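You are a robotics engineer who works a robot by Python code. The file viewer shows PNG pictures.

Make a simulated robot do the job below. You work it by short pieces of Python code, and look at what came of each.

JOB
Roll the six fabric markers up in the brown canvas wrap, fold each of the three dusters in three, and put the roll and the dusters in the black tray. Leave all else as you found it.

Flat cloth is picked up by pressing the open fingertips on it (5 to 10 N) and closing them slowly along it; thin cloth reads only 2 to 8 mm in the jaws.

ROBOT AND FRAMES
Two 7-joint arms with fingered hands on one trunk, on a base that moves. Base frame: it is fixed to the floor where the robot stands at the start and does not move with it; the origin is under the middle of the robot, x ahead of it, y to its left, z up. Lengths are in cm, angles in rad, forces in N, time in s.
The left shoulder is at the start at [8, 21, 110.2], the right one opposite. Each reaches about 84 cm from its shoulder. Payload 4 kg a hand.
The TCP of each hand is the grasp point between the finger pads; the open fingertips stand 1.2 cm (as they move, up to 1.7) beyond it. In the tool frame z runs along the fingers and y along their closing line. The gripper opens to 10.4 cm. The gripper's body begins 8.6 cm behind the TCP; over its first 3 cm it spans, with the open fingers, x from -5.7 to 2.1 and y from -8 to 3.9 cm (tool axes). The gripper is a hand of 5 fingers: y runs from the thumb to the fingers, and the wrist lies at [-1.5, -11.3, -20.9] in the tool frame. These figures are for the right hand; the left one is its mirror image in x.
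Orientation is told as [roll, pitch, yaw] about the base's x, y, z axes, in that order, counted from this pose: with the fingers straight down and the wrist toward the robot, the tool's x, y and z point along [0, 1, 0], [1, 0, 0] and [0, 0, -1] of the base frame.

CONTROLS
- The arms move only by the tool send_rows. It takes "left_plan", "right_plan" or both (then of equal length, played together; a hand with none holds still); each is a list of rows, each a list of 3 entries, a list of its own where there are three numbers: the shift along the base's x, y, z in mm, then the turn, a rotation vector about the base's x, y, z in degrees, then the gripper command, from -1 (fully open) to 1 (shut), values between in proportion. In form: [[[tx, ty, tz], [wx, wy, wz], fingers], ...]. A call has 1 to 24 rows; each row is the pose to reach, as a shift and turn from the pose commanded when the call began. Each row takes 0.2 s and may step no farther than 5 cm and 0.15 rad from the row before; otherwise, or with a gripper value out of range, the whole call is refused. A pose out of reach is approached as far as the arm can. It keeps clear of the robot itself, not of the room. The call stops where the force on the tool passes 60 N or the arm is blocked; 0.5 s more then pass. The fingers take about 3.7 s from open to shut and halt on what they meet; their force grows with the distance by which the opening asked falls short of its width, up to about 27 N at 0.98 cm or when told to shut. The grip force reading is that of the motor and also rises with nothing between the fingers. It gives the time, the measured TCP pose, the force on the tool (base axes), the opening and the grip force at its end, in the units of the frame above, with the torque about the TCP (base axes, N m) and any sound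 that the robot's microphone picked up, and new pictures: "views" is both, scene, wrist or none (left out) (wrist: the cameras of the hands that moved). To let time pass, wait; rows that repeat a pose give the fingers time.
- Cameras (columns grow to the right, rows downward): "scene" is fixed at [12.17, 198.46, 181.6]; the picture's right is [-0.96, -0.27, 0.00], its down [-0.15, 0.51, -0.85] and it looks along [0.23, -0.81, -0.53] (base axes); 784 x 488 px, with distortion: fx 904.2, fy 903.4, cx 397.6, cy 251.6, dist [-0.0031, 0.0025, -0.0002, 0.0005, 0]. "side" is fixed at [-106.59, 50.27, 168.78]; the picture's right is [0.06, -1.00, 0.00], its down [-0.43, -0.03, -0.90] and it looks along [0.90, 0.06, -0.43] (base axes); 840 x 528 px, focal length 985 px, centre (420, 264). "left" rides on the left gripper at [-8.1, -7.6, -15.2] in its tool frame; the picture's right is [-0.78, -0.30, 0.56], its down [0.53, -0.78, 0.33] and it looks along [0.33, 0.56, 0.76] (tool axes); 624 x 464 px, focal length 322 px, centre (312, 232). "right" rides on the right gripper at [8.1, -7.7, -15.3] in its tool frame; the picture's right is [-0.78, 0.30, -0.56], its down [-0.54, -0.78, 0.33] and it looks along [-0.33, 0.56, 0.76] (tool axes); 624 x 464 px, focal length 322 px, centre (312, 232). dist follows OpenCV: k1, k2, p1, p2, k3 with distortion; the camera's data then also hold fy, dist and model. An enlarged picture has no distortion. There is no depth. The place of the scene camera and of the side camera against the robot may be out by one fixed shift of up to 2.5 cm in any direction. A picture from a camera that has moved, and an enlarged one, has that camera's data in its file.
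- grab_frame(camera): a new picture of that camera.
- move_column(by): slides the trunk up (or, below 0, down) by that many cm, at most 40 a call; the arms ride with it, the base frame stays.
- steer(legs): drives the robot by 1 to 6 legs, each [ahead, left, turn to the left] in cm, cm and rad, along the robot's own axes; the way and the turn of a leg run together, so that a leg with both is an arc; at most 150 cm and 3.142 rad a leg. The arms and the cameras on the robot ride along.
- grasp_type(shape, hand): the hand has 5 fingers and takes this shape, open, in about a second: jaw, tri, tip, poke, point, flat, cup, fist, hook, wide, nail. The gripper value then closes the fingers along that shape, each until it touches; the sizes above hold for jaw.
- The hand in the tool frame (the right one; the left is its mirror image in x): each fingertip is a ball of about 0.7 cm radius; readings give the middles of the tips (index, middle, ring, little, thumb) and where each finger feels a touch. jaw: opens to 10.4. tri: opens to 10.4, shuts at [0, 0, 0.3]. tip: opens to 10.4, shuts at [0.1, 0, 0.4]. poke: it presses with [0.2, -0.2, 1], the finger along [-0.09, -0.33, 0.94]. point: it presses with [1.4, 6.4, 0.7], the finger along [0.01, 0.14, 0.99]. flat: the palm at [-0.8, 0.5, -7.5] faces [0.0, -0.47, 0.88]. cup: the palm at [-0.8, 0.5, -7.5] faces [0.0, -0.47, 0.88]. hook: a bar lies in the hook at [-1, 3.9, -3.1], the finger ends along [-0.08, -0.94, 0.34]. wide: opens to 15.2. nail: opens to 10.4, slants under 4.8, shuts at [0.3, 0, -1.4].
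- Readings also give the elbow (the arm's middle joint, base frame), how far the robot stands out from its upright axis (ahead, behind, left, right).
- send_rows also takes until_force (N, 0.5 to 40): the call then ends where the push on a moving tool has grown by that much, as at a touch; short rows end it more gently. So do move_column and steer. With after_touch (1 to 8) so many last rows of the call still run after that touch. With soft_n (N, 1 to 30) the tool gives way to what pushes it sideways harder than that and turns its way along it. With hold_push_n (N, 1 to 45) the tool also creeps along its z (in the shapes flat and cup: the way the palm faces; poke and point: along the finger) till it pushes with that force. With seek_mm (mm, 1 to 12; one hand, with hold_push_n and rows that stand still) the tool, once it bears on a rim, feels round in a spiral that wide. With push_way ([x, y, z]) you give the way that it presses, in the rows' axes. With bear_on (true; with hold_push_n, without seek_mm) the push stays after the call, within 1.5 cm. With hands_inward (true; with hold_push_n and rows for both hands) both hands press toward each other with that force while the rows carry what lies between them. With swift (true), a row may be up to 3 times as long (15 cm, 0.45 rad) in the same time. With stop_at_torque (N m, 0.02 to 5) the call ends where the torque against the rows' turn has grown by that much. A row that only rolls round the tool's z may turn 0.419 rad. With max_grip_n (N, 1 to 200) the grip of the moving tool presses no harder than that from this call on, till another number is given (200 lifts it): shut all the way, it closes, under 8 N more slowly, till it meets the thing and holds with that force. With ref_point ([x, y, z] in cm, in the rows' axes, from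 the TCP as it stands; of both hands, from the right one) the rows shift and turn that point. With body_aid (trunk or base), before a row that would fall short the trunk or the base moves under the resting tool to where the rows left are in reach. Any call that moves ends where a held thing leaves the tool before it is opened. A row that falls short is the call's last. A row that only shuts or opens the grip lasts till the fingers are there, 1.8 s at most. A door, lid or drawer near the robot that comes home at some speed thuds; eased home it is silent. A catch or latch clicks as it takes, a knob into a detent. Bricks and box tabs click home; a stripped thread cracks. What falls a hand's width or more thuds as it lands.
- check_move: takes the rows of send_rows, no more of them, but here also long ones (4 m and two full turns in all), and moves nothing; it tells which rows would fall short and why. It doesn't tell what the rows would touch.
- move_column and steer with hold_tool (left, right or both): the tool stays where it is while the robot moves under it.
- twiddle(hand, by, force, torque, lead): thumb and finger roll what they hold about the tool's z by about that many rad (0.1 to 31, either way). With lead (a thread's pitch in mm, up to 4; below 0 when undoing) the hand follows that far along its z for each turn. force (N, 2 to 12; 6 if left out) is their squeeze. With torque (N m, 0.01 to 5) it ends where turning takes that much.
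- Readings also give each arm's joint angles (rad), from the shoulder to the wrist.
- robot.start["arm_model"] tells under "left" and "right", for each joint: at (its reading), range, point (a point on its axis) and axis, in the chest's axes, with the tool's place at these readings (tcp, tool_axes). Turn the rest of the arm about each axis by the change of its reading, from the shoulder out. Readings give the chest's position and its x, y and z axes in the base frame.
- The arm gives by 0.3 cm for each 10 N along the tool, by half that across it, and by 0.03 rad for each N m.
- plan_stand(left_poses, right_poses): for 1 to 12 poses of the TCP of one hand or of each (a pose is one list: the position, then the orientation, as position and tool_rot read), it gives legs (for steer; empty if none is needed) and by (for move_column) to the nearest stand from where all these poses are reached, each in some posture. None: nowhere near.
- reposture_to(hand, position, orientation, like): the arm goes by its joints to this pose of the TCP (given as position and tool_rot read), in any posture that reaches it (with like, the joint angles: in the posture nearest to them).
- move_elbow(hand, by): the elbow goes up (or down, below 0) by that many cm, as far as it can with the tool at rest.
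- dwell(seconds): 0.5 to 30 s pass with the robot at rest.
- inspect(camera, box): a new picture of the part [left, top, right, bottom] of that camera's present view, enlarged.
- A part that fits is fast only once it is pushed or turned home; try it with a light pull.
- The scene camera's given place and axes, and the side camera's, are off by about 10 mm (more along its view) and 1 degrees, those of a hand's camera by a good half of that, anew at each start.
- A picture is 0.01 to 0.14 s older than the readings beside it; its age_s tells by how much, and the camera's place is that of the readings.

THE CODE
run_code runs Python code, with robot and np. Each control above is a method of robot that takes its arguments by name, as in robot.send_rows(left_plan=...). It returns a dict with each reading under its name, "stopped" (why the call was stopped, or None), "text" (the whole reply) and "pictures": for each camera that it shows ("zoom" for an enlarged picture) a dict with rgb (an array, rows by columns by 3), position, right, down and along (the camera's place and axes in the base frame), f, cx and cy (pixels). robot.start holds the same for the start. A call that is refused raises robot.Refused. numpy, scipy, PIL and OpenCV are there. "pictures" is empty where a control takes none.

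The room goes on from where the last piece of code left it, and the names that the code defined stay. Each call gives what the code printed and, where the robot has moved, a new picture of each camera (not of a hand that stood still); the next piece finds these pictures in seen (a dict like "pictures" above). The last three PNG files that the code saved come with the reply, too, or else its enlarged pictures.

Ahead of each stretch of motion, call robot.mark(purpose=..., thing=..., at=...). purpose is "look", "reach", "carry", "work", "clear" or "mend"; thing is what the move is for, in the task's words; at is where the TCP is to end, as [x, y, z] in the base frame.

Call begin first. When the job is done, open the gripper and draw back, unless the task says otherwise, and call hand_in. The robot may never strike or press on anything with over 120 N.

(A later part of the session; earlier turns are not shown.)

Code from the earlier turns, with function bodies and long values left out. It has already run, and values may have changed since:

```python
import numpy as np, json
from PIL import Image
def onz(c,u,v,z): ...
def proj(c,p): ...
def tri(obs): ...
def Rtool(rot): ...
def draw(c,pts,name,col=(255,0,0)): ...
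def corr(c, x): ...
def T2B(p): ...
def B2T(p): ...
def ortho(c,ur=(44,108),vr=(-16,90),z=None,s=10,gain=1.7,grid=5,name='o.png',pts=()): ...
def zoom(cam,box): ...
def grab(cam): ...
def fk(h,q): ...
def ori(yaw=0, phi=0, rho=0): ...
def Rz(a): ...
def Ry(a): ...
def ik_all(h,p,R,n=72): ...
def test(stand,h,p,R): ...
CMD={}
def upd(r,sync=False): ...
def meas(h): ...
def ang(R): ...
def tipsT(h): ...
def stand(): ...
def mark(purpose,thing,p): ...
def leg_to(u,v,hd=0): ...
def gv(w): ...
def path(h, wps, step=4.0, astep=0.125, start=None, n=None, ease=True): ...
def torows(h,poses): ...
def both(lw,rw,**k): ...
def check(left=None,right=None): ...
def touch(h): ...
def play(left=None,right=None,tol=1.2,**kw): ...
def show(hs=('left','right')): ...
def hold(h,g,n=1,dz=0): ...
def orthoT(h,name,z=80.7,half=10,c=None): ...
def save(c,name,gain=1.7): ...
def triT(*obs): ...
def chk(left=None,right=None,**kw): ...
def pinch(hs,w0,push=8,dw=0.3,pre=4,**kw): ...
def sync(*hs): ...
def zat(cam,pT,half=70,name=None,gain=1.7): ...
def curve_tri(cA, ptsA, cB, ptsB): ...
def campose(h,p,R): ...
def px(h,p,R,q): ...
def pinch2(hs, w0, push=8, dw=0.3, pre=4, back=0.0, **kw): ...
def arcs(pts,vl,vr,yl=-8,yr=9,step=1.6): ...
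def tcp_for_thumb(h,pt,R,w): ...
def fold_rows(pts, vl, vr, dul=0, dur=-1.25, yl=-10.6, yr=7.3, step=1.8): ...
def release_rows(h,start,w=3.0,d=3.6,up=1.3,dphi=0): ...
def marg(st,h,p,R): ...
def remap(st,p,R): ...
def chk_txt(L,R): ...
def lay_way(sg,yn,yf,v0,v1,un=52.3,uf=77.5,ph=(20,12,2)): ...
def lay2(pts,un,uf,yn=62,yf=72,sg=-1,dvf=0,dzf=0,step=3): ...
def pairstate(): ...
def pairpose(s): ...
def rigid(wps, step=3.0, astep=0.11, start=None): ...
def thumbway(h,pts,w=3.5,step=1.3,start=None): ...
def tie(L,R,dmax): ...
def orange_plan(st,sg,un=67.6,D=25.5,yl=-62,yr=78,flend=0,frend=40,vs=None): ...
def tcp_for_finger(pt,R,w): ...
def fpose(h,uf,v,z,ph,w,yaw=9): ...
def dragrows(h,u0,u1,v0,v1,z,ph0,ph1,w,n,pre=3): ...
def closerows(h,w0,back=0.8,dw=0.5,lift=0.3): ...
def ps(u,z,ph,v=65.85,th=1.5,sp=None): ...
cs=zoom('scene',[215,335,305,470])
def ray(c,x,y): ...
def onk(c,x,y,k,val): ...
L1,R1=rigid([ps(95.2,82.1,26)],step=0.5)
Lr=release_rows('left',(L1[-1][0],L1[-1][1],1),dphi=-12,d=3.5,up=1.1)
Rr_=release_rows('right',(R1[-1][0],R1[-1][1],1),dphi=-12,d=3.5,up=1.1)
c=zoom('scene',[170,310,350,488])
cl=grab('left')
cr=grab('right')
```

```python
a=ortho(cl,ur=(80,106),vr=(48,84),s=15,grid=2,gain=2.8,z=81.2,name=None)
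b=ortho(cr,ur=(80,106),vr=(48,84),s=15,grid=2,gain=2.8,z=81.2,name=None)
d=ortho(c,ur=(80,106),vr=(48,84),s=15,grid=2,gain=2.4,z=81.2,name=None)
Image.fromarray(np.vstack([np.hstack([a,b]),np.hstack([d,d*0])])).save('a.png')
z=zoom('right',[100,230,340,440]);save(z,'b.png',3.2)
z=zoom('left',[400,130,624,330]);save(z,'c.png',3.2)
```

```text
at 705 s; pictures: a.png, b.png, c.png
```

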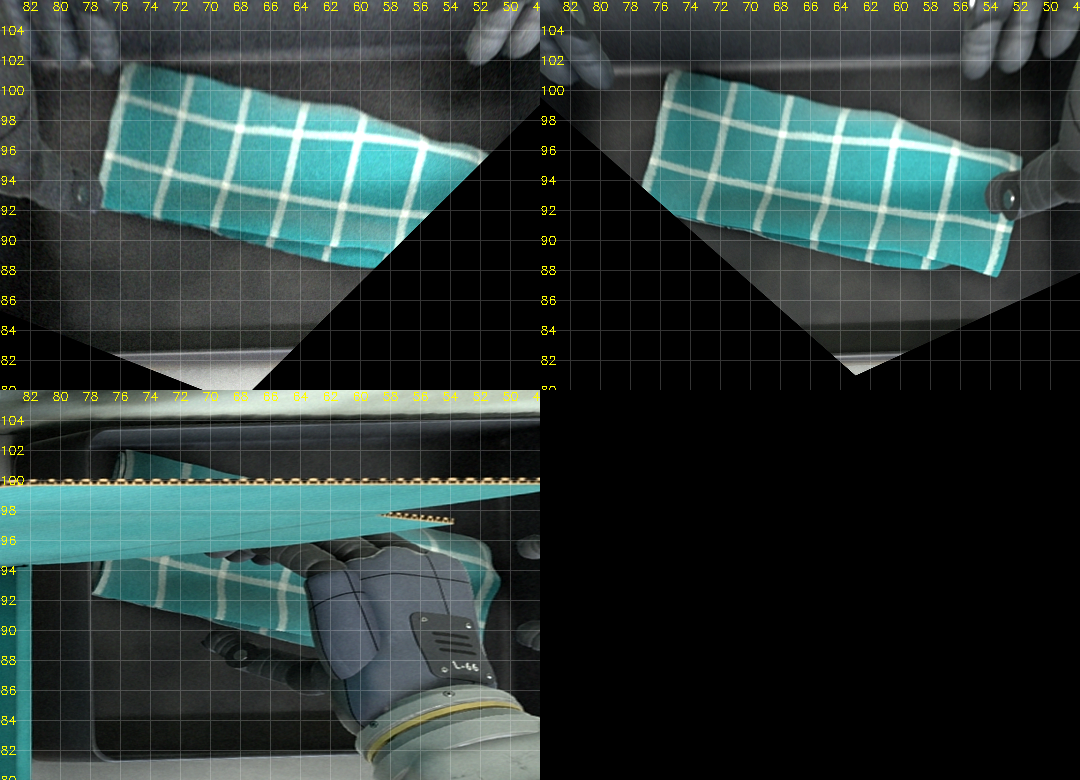

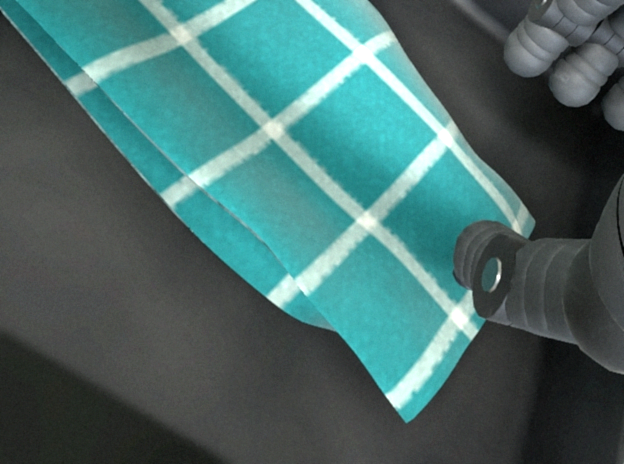

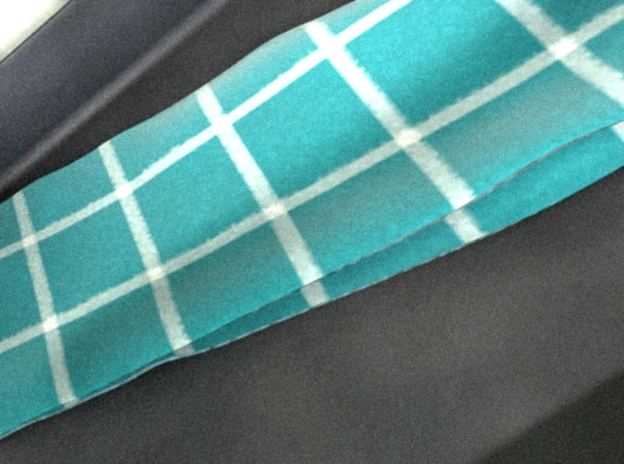

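```python
sync()
pl,Ql=CMD['left']
lw=[((88,76.5,92),ori(-9,10),gv(4))]
rw=[((92.2,57.6,84.5),ori(10,4),gv(2.6)),((92.3,58,82.0),ori(10,1),gv(2.6))]
L,R=both(lw,rw,step=1.6)
R=[(p,Q,gv(2.6)) for p,Q,g in R]
mark('mend','teal duster',(96.4,58.1,81.7))
if chk(L,R):
    play(L,R)
    play(None,hold('right',gv(2.6),4),hold_push_n=3)
show(['right']);print(tipsT('right'))
```

```text
> ['left_mean force: [-0.08, 2.59, -2.33]', 'right_mean force: [1.64, -0.26, 2.42]']
t 707.5 stand [ 23.36  62.3  123.09   0.57]
  r [92.27 58.01 81.97] [10.19  1.09 -0.4 ] gap 2.46 grip 0.0 F [ 1.79 -0.65  2.5 ] elb [ 50.61  52.3  102.8 ] q [-0.47  0.88  0.59  0.72 -0.39 -0.85 -0.1 ]
[[94.03 58.93 81.61]
 [94.44 57.24 81.63]
 [94.72 55.68 81.99]
 [95.29 54.29 83.21]
 [90.21 57.6  81.63]]
at 708 s; pictures: scene, right, left, side
```

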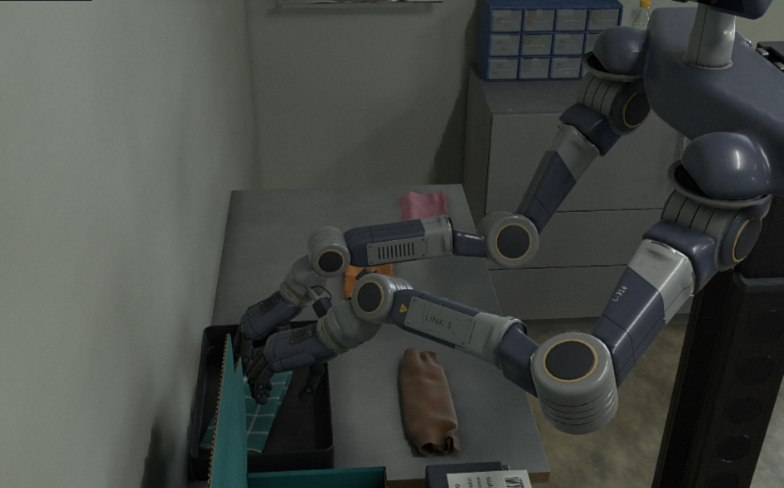

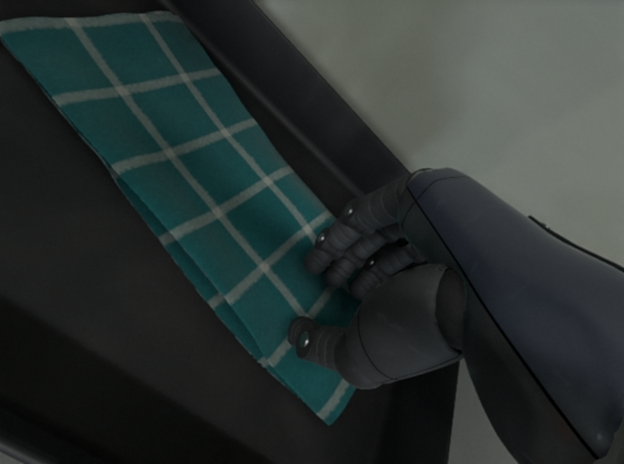

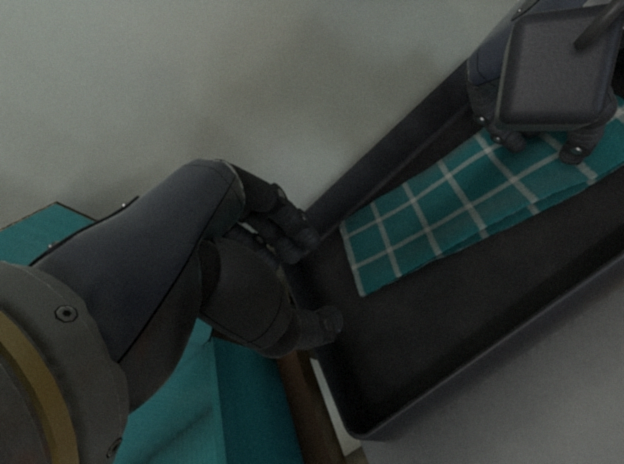

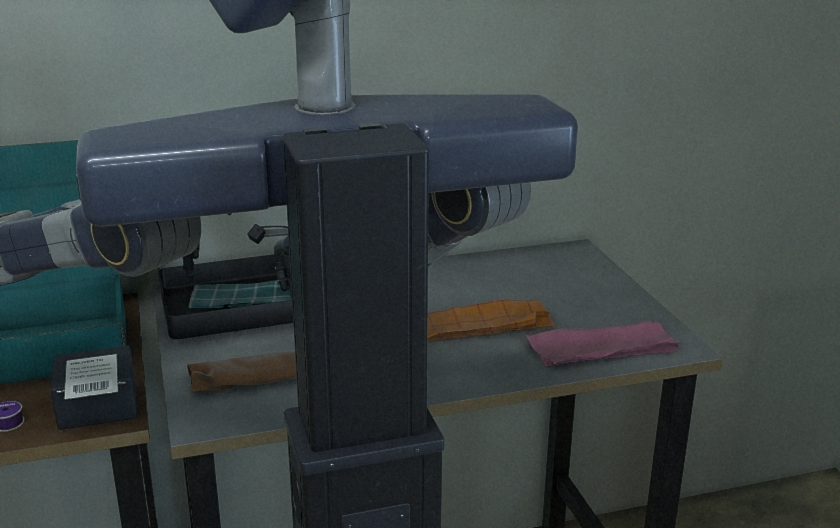

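```python
sync('right');p,Q=CMD['right'];g=gv(2.6)
R=[(p+[0,0,-0.32],Q,g)]*2
R+=path('right',[((96.3,58.1,p[2]-0.32),ori(22.5,1),g)],step=0.8,start=(p+[0,0,-0.32],Q,g))
if chk(None,R): play(None,R)
show(['right'])
cl=grab('left');cr=grab('right');c=zoom('scene',[170,310,350,488])
a=ortho(cl,ur=(80,106),vr=(48,84),s=15,grid=2,gain=2.8,z=81.2,name=None)
b=ortho(cr,ur=(80,106),vr=(48,84),s=15,grid=2,gain=2.8,z=81.2,name=None)
d=ortho(c,ur=(80,106),vr=(48,84),s=15,grid=2,gain=2.4,z=85.5,name=None)
Image.fromarray(np.vstack([np.hstack([a,b]),np.hstack([d,d*0])])).save('a.png')
```

```text
t 709.7 stand [ 23.36  62.3  123.09   0.57]
  r [96.46 58.14 81.86] [22.34  0.52  0.  ] gap 2.6 grip 0.1 F [-1.07 -0.89  4.1 ] elb [ 56.76  49.02 108.8 ] q [-0.26  1.13  0.56  0.21 -0.28 -0.68 -0.38]
at 710 s; pictures: scene, right, side, a.png
```

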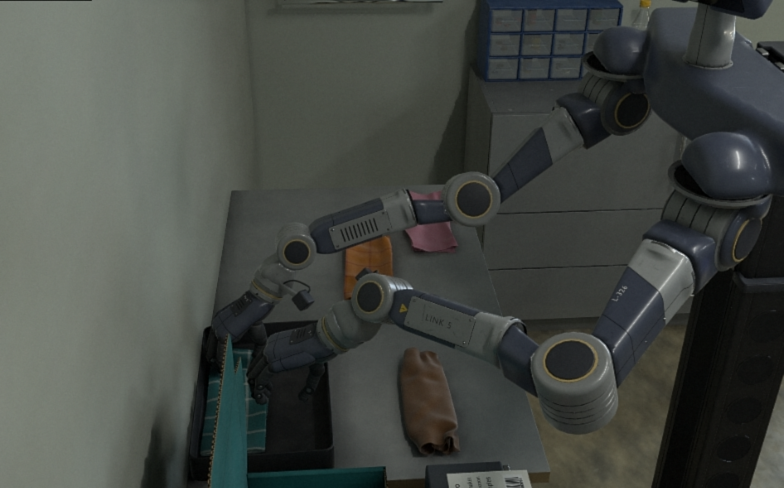

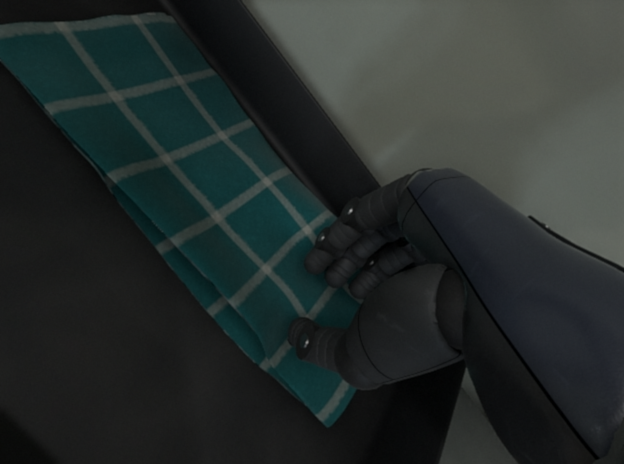

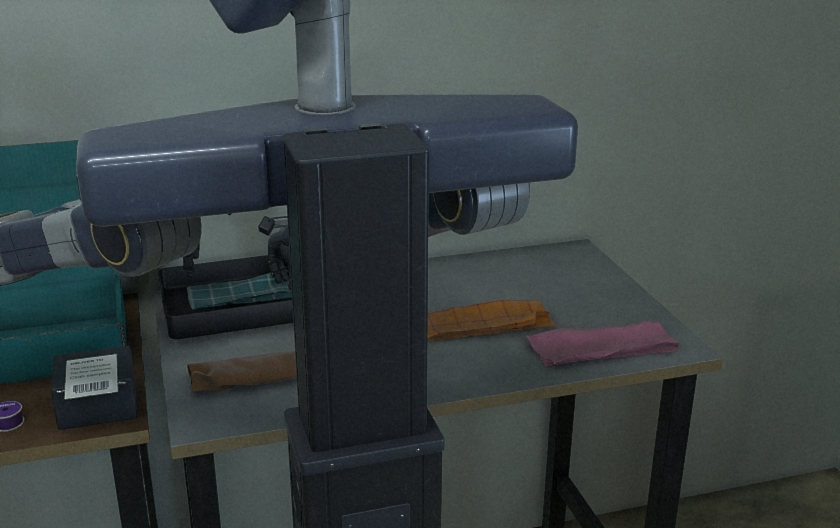

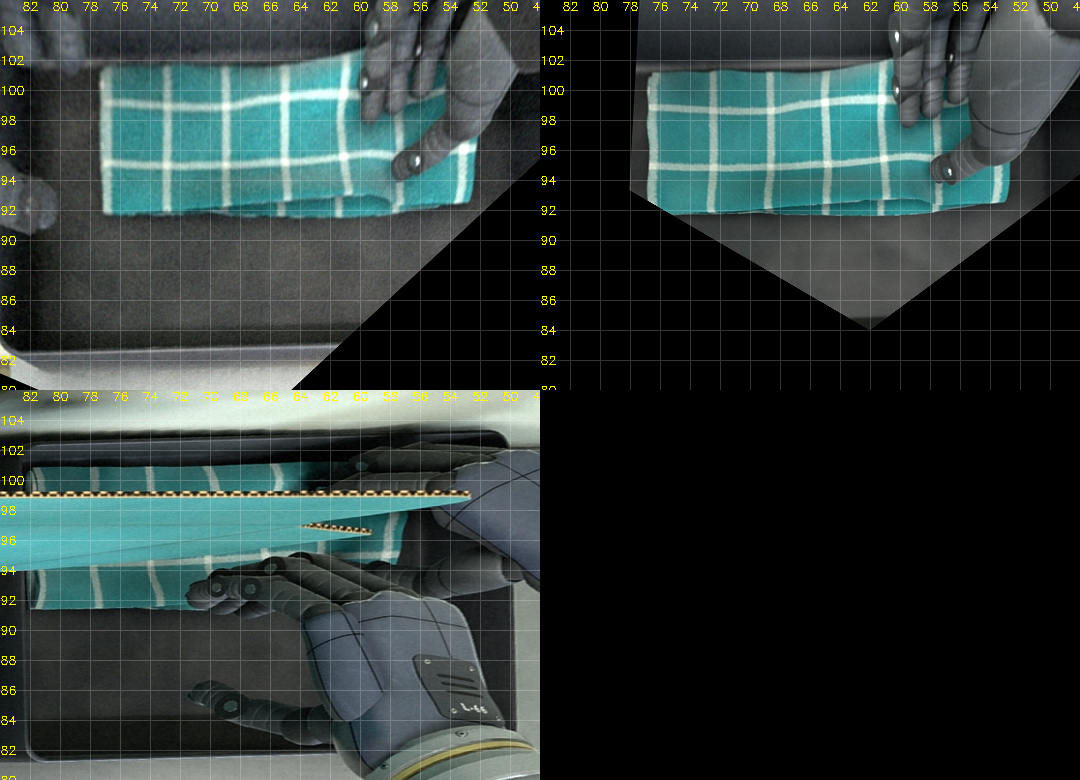

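```python
sync('right');p,Q=CMD['right']
R=path('right',[(p+[-0.2,0,2.5],ori(21,2),gv(3)),((93,57.5,89),ori(14,7),gv(4)),((88,57.5,92),ori(9,10),gv(4))],step=3)
mark('clear','teal duster',R[-1][0])
if chk(None,R):
    play(None,R)
    mark('reach','pink duster',(52,15.5,80.5))
    upd(robot.steer(legs=[leg_to(-2.5,6.3,0)]),True)
sync();show()
cl=grab('left');cr=grab('right')
ortho(zat('scene',(58,6,80.5),70),ur=(46,70),vr=(-12,24),s=28,grid=2,gain=1.9,z=81,name='a.png');
a=ortho(cl,ur=(46,68),vr=(-12,24),s=15,grid=2,gain=2.4,name=None)
b=ortho(cr,ur=(46,68),vr=(-12,24),s=15,grid=2,gain=2.4,name=None)
Image.fromarray(np.hstack([a,b])).save('b.png')
```

```text
t 715.4 stand [ -3.39   5.   123.14  -0.35]
  l [61.7  18.44 92.08] [-9.98  9.97  0.23] gap 3.91 grip 0.0 F [-0.47  1.34 -1.  ] elb [ 26.65  44.27 113.2 ] q [ 0.64  1.23 -1.6   1.37  0.66 -0.83  0.84]
  r [61.26 -0.6  91.78] [ 8.53 10.31  0.23] gap 3.86 grip 0.1 F [ 0.87 -0.53 -0.8 ] elb [18.47 -3.92 99.4 ] q [-0.67  0.71  0.64  1.31 -0.3  -1.07 -0.15]
at 715 s; pictures: scene, right, left, side, a.png, b.png
```

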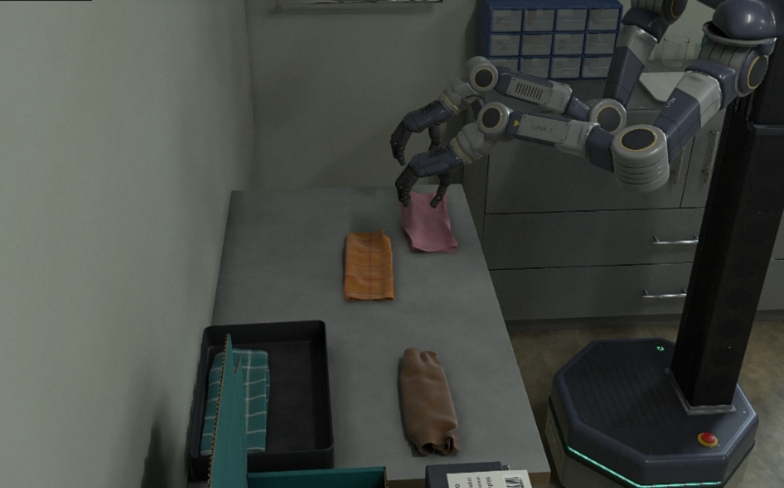

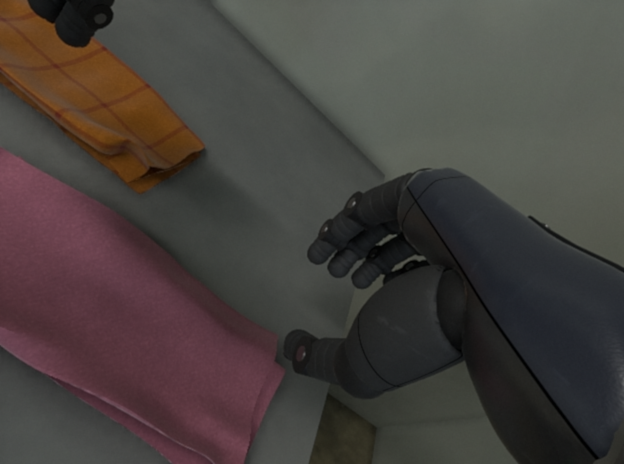

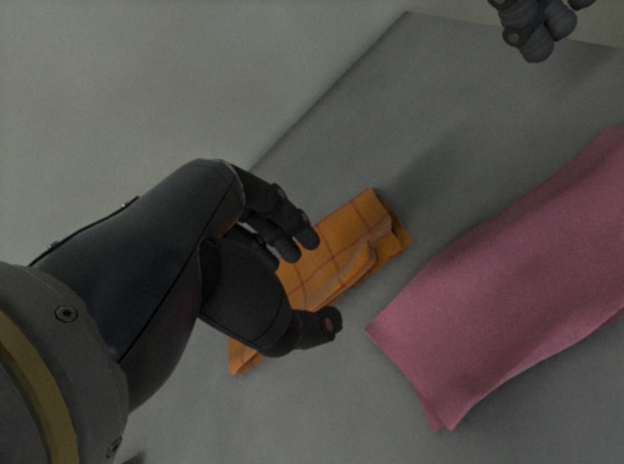

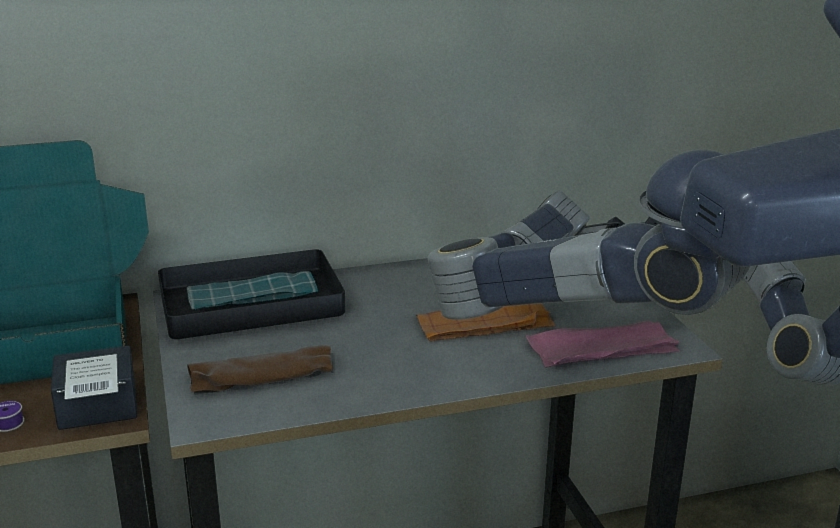

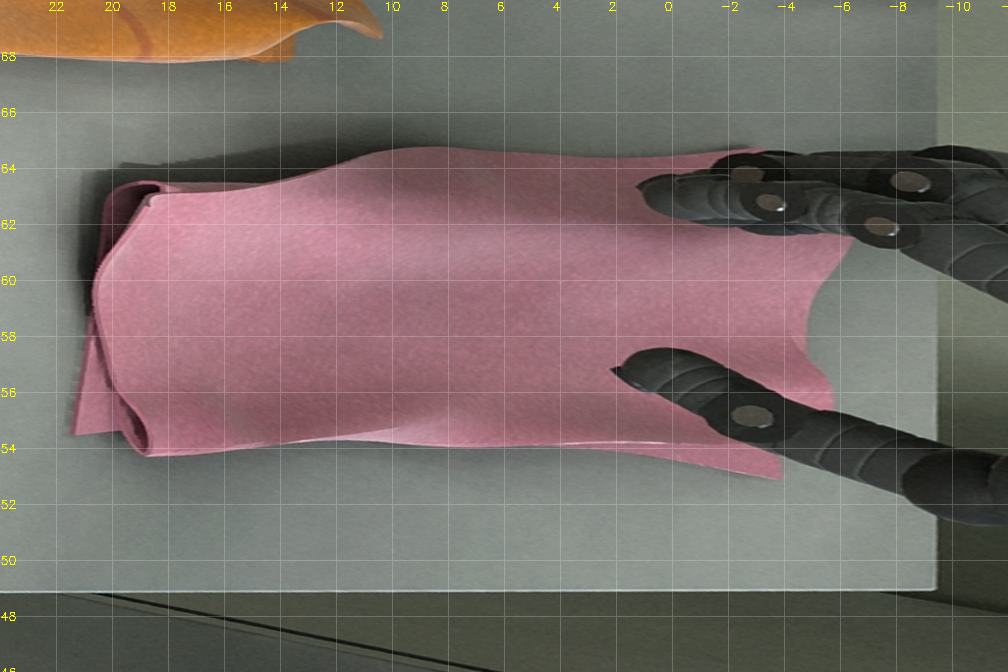

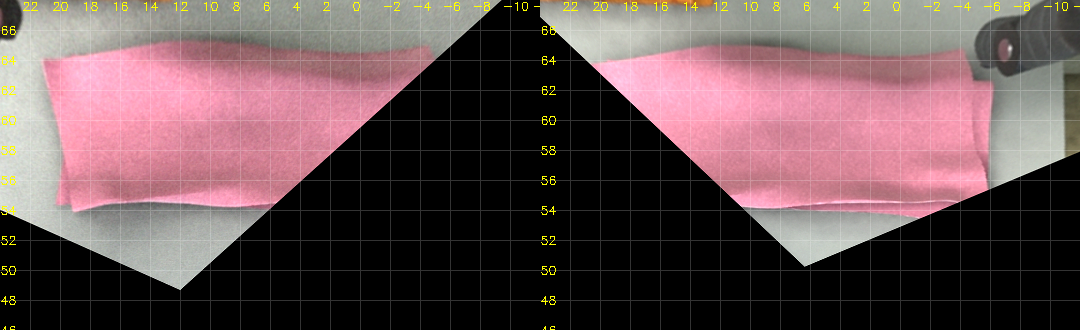

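```python
cs=zat('side',(56,7,80.5),85,'a.png',2.0)
ortho(cs,ur=(46,62),vr=(-12,24),s=28,grid=2,gain=2.0,z=80.1,name='b.png');
```

```text
at 715 s; pictures: a.png, b.png
```

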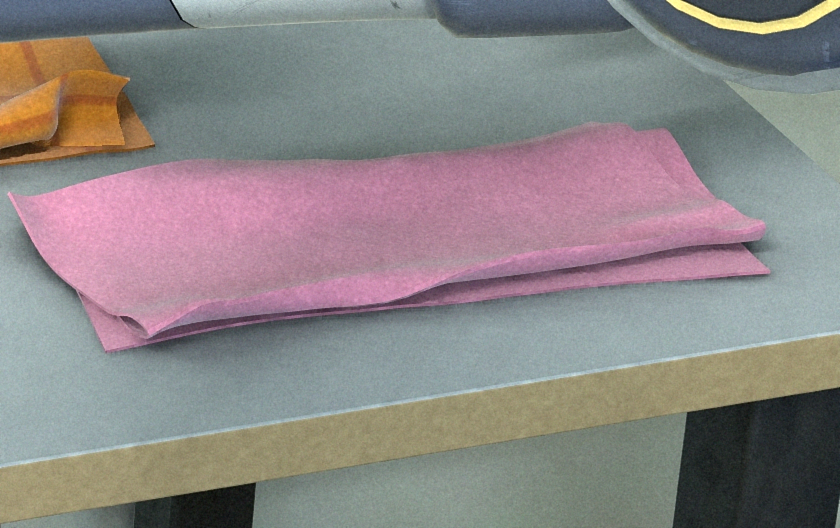

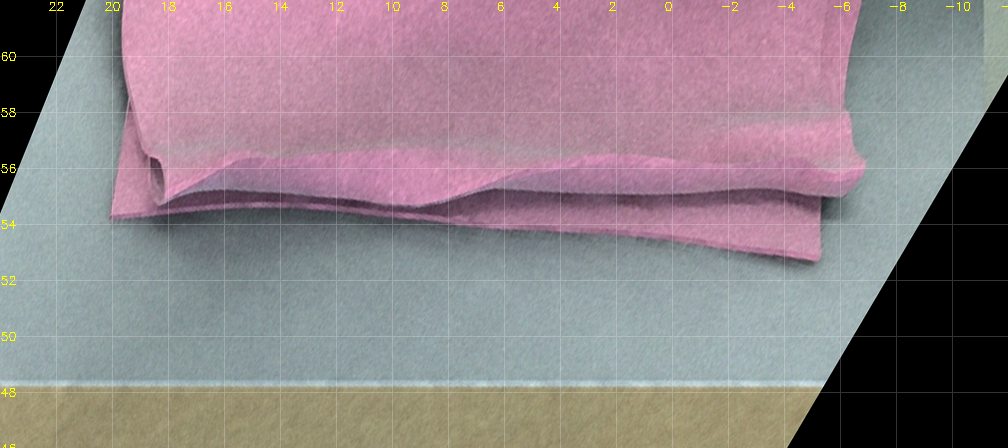

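```python
def edge_reach(uL,vL,uR,vR,W0,ph,n,zf=80.84):
    out=[]
    for h,u,v in (('left',uL,vL),('right',uR,vR)):
        wps=[fpose(h,u-0.9,v,87.3,ph-2,W0),fpose(h,u-0.2,v,83.0,ph,W0),fpose(h,u,v,81.6,ph,W0)]
        rows=[(p,Q,gv(W0)) for p,Q,g in path(h,wps,step=2.6,n=n)]
        rows+=[fpose(h,u,v,zf+0.25,ph,W0),fpose(h,u,v,zf,ph,W0)]
        out.append(rows)
    return out
def edge_drag(uL,vL,uR,vR,W0,ph,W1=4.8,ph1=44,zf=80.84,ue=49.5,n=12):
    out=[]
    for h,u,v in (('left',uL,vL),('right',uR,vR)):
        t=np.linspace(0,1,n+1)[1:];s=t*t*(3-2*t)*0.5+t*0.5
        out.append([fpose(h,u+(ue-u)*a,v,zf,ph+(ph1-ph)*a,W0+(W1-W0)*b) for a,b in zip(s,t)])
    return out
W0=10.2
L,R=edge_reach(57.3,15.7,55.9,-1.9,W0,28,15)
Ld,Rd=edge_drag(57.3,15.7,55.9,-1.9,W0,28)
for i,(p,Q,g) in enumerate(L):
    w=min(W0,3.9+2.6*0.2*(i+1));print(i,np.round(p+Q@np.array([0,-(w/2+0.8),0.3]),1),np.round(p+Q@np.array([0,(w/2+0.8),0.3]),1))
print(chk_txt(L+Ld,R+Rd)[:300])
```

```text
0 [58.1 18.8 91.1] [64.  17.8 92.2]
1 [56.5 18.6 90.8] [62.9 17.5 92.1]
2 [55.  18.4 90.3] [61.7 17.3 91.9]
3 [53.4 18.3 89.7] [60.6 17.  91.6]
4 [51.9 18.1 89. ] [59.6 16.7 91.2]
5 [50.4 17.9 88.2] [58.6 16.5 90.7]
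6 [49.1 17.7 87.2] [57.6 16.3 90.2]
7 [47.9 17.5 86. ] [56.8 16.  89.4]
8 [47.  17.4 84.5] [56.2 15.9 88.5]
9 [46.4 17.3 82.9] [56.  15.8 87.5]
10 [46.3 17.3 81.3] [56.2 15.7 86.3]
11 [46.4 17.3 79.7] [56.7 15.7 85.1]
12 [46.7 17.3 78.3] [57.  15.7 83.7]
13 [46.9 17.3 76.8] [57.2 15.7 82.4]
14 [47.  17.3 76.1] [57.3 15.7 81.7]
15 [47.  17.3 75.6] [57.3 15.7 81.2]
16 [47.  17.3 75.4] [57.3 15.7 80.9]
every row is in reach
at 715 s; pictures: scene, side
```

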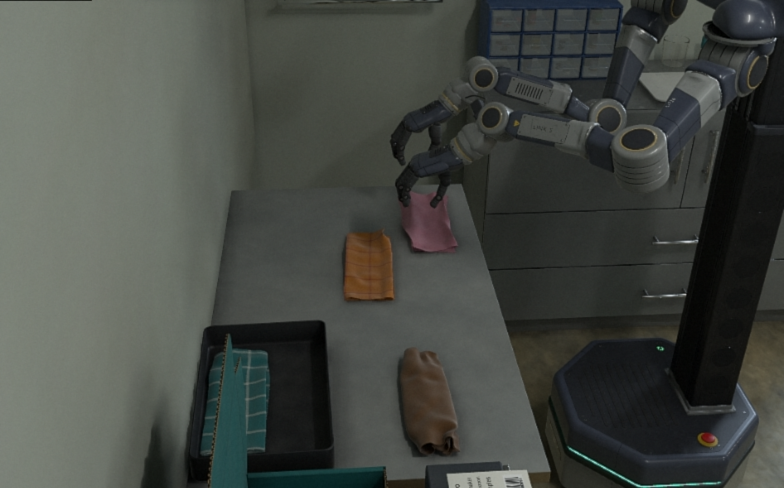

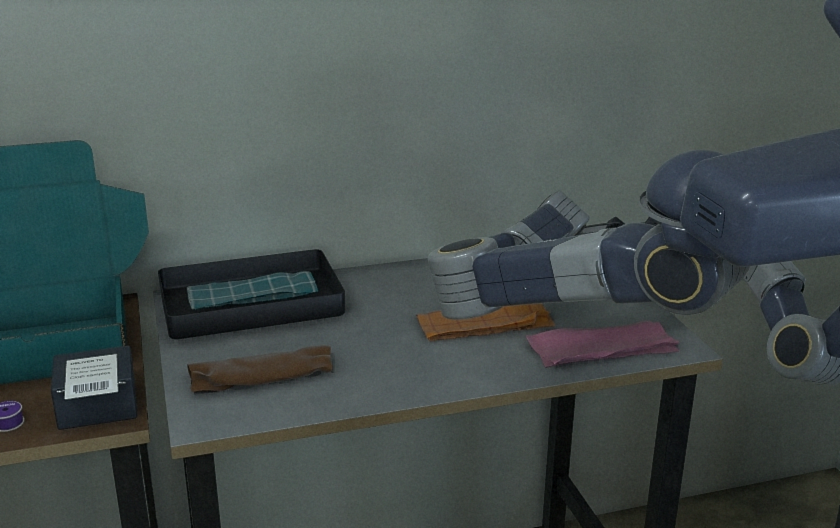

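```python
mark('reach','pink duster',L[-1][0])
play(L,R)
show();print(tipsT('left')[:3]);print(tipsT('right')[:3]);print(CMD['left'][0],CMD['right'][0])
```

```text
t 719.2 stand [ -3.39   5.   123.11  -0.35]
  l [52.   16.51 78.5 ] [-9.12 28.3  -0.11] gap 9.84 grip 0.0 F [1.25 0.82 3.2 ] elb [11.11 41.28 98.  ] q [ 1.09  0.56 -1.91  1.46 -0.64 -0.55  1.38]
  r [50.62 -2.76 78.51] [ 8.93 28.02  0.23] gap 9.52 grip 0.0 F [ 0.16 -1.33  3.3 ] elb [  2.61 -16.89  93.1 ] q [-0.95 -0.01  0.62  1.46 -0.43 -0.36  0.48]
[[56.97 15.14 80.74]
 [57.5  16.74 80.97]
 [57.57 18.49 81.24]]
[[55.62 -1.43 80.97]
 [56.01 -3.02 81.  ]
 [56.25 -4.65 81.22]]
[52.04 16.53 78.4 ] [50.64 -2.73 78.4 ]
at 719 s; pictures: scene, right, left, side
```

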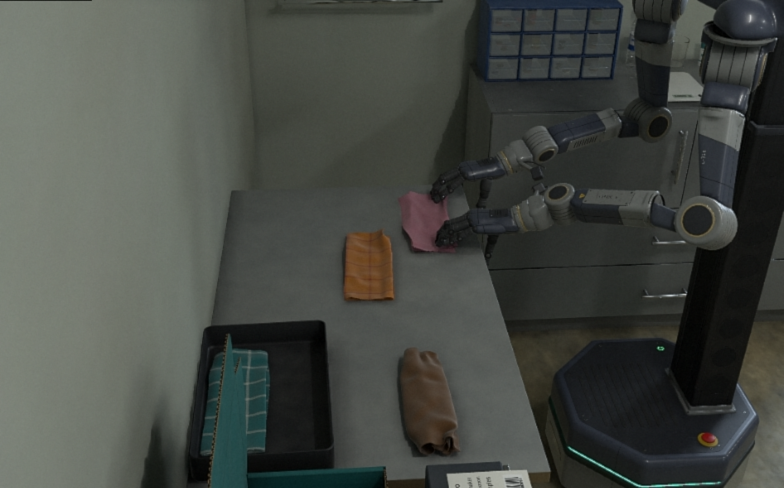

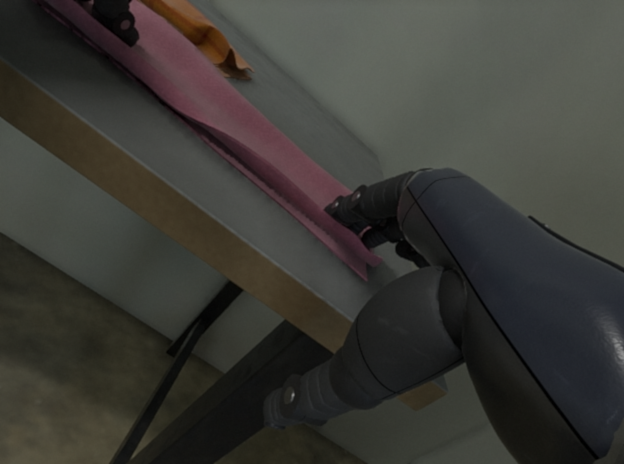

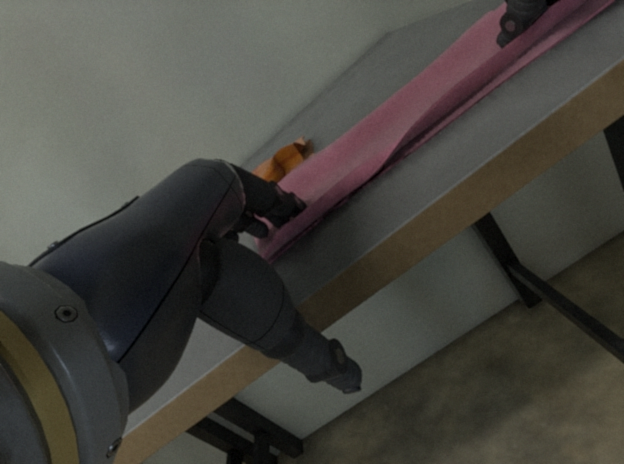

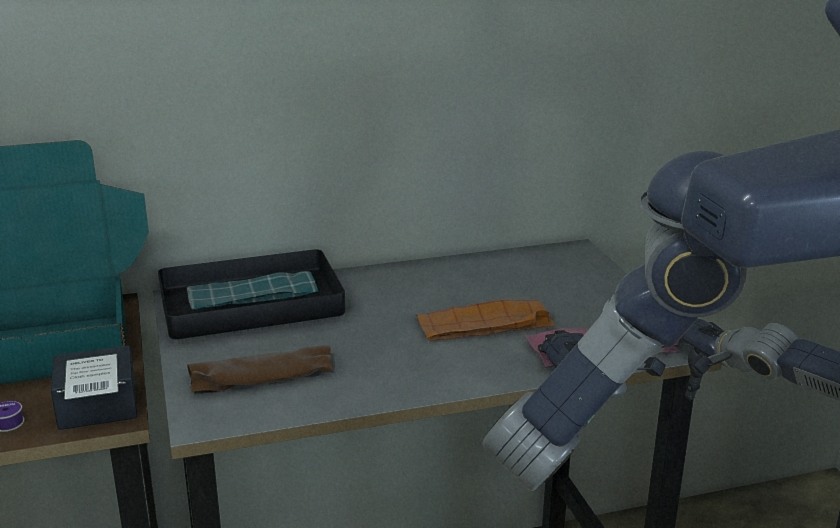

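```python
mark('work','pink duster',Ld[-1][0])
play(Ld,Rd)
show();print(tipsT('left'));print(tipsT('right'))
ortho(zat('scene',(52,6,80.5),70),ur=(42,62),vr=(-12,24),s=28,grid=2,gain=1.9,z=80.5,name='a.png');
cl=zoom('left',[220,170,420,330]);save(cl,'b.png',2.6)
cr=zoom('right',[220,170,420,330]);save(cr,'c.png',2.6)
```

```text
t 722.1 stand [ -3.39   5.   123.1   -0.35]
  l [47.03 16.07 78.99] [-8.77 43.89 -0.29] gap 4.62 grip 0.1 F [1.55 0.18 0.4 ] elb [ 4.93 40.97 97.1 ] q [ 1.49  0.48 -2.34  1.46 -1.54 -0.64  2.1 ]
  r [46.98 -2.28 78.94] [ 8.93 44.18  0.23] gap 4.58 grip 0.0 F [ 0.74 -0.9   2.2 ] elb [ -0.3  -22.01  94.1 ] q [-0.98 -0.2   0.43  1.42 -1.91 -0.4   2.09]
[[49.45 15.13 80.88]
 [49.8  16.71 80.88]
 [49.54 18.53 81.06]
 [48.92 20.04 82.02]
 [45.27 16.41 76.85]]
[[49.44 -1.26 80.96]
 [49.8  -2.9  80.98]
 [49.62 -4.66 81.04]
 [48.99 -6.29 81.92]
 [45.3  -2.44 76.97]]
at 722 s; pictures: scene, right, left, side, a.png, b.png, c.png
```

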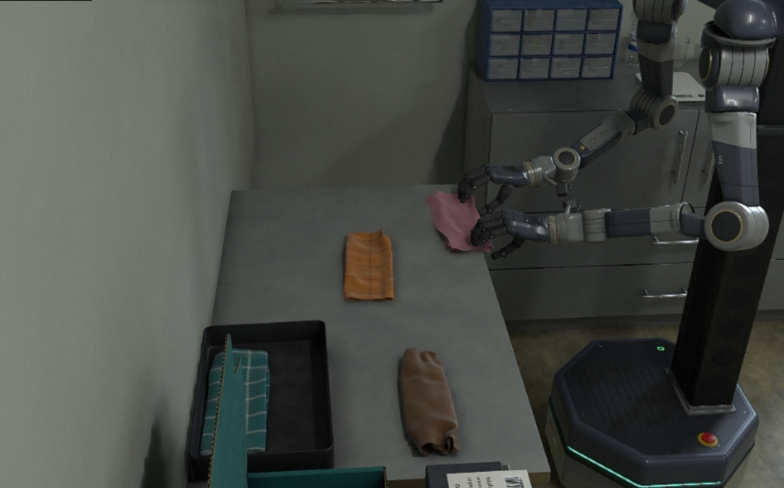

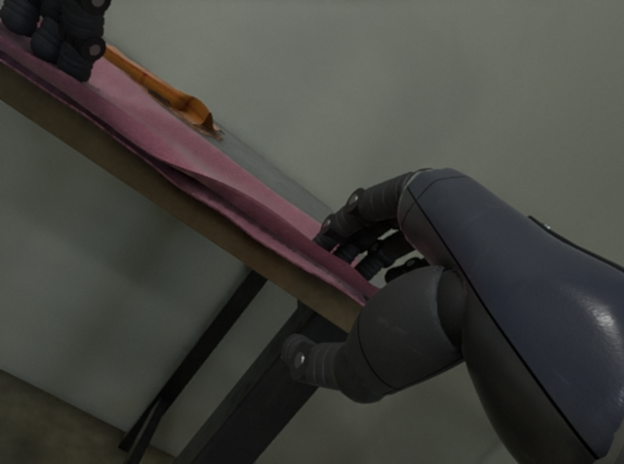

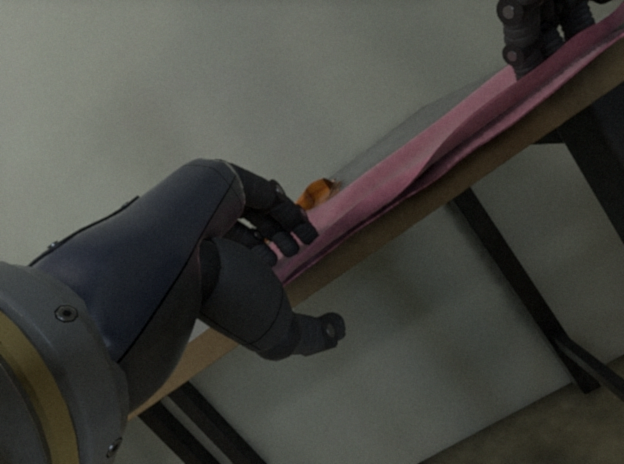

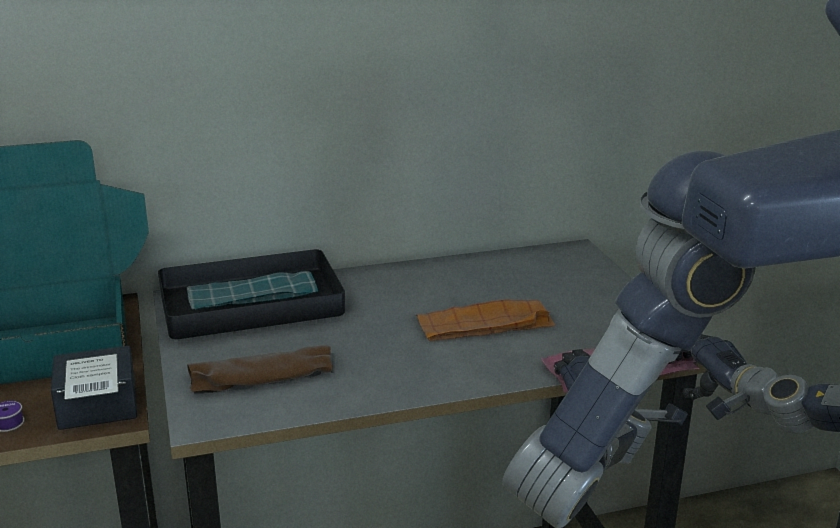

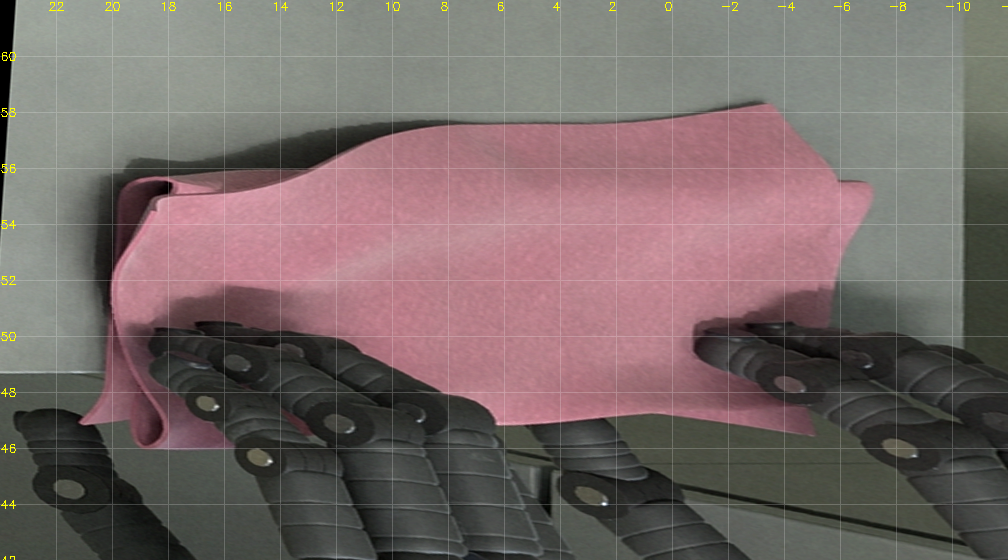

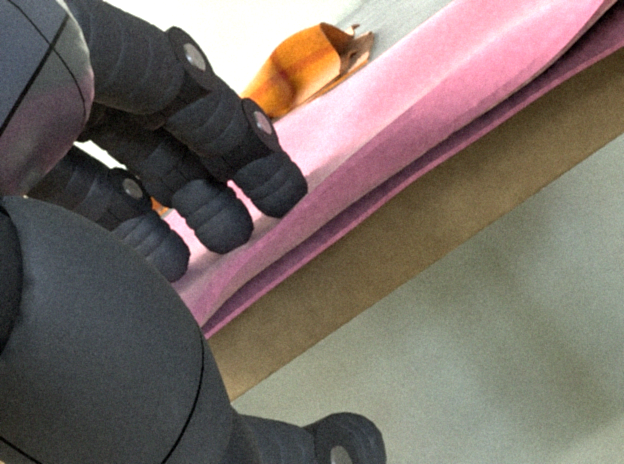

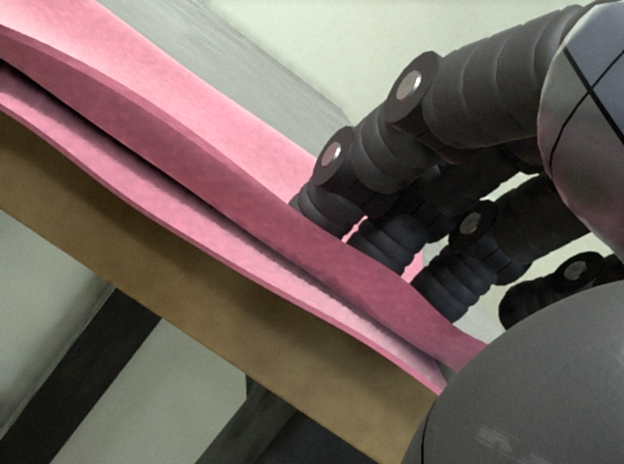

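```python
L=closerows('left',4.8);R=closerows('right',4.8)
mark('reach','pink duster',L[-1][0])
play(L,R,max_grip_n=16)
show()
zat('scene',(50,8,80.5),60,'a.png',1.9)
cl=zoom('left',[220,170,420,330]);save(cl,'b.png',2.6)
cr=zoom('right',[220,170,420,330]);save(cr,'c.png',2.6)
```

```text
t 725.3 stand [ -3.39   5.   123.12  -0.35]
  l [47.73 15.87 80.84] [-8.66 44.   -0.4 ] gap 0.48 grip 16.2 F [0.8  1.62 1.7 ] elb [ 4.57 40.56 96.9 ] q [ 1.51  0.46 -2.31  1.51 -1.48 -0.59  2.  ]
  r [47.7  -2.03 80.77] [ 8.99 44.18  0.11] gap 0.48 grip 16.3 F [-0.55 -0.33 -0.6 ] elb [ -0.32 -21.47  94.  ] q [-0.93 -0.18  0.41  1.47 -1.79 -0.36  1.94]
at 725 s; pictures: scene, right, left, side, a.png, b.png, c.png
```

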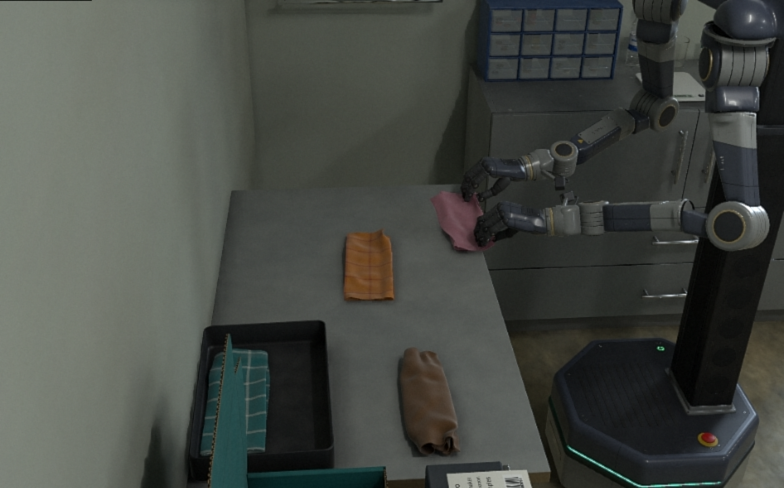

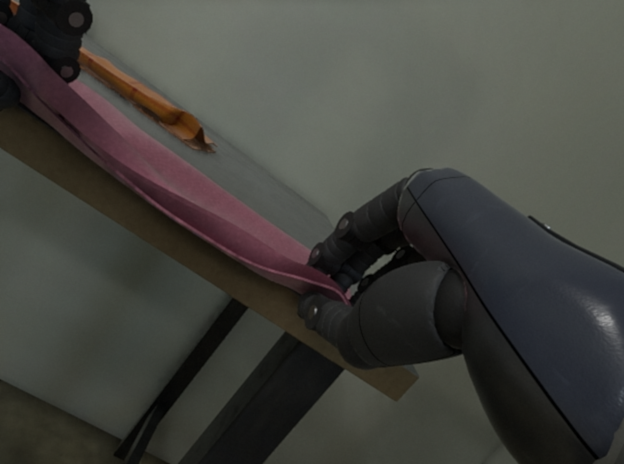

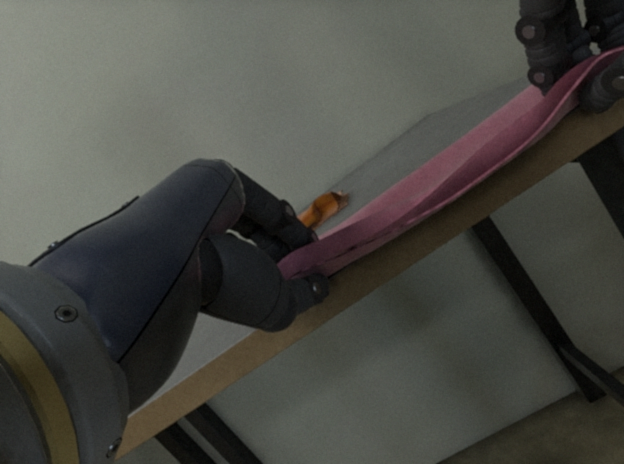

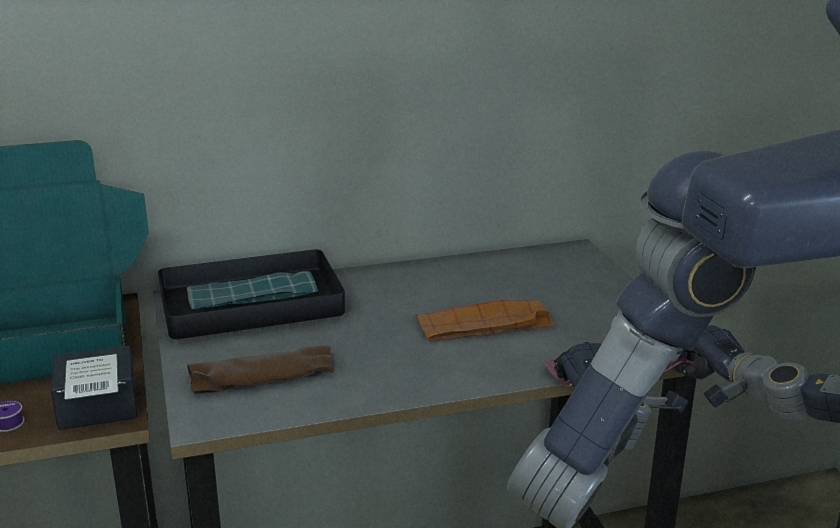

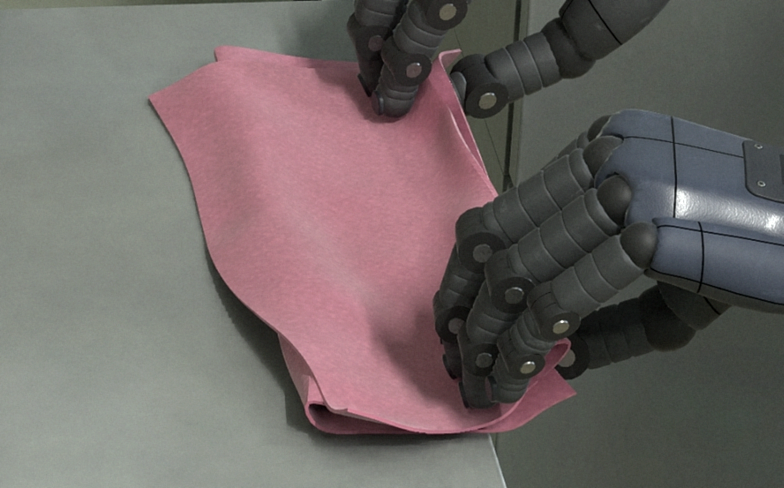

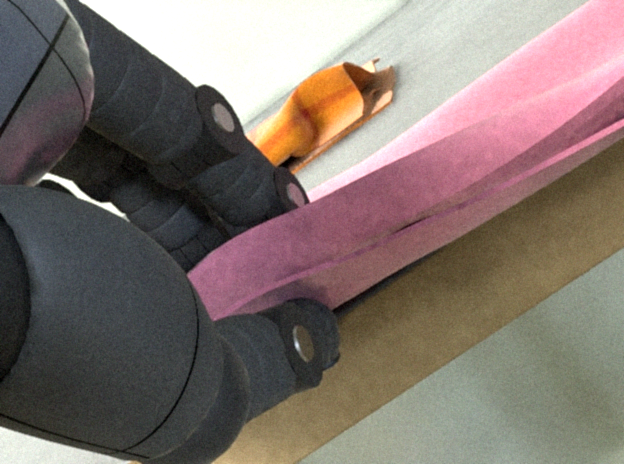

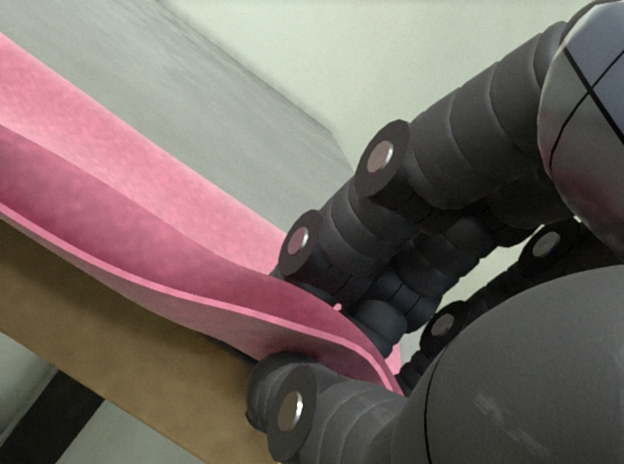

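```python
sync();s=pairstate();print(s)
SP=s[4]
L,R=rigid([ps(48.6,83.7,42,v=s[1],th=0),ps(52,89.5,37,v=s[1],th=0),ps(56,99,32,v=s[1],th=0)],step=2.8)
mark('carry','pink duster',(83,72,99))
ok=chk(L,R) and play(L,R)
show()
zat('scene',(55,7,92),70,'a.png',1.9)
```

```text
[47.71  6.92 80.81 -0.1  17.9   0.07 -8.66  8.99 44.   44.18]
t 727.7 stand [ -3.39   5.   123.14  -0.35]
  l [55.99 15.83 98.86] [-9.29 32.2   0.11] gap 0.37 grip 16.1 F [ 0.4   0.81 -2.8 ] elb [ 19.01  44.91 104.5 ] q [ 0.86  0.9  -1.56  1.83 -0.03 -0.92  1.03]
  r [56.02 -2.07 98.91] [ 9.1  31.68  0.  ] gap 0.41 grip 15.9 F [ 0.74  0.58 -2.1 ] elb [10.4  -8.87 94.5 ] q [-0.79  0.36  0.6   1.78 -0.15 -0.88 -0.07]
at 728 s; pictures: scene, right, left, side, a.png
```

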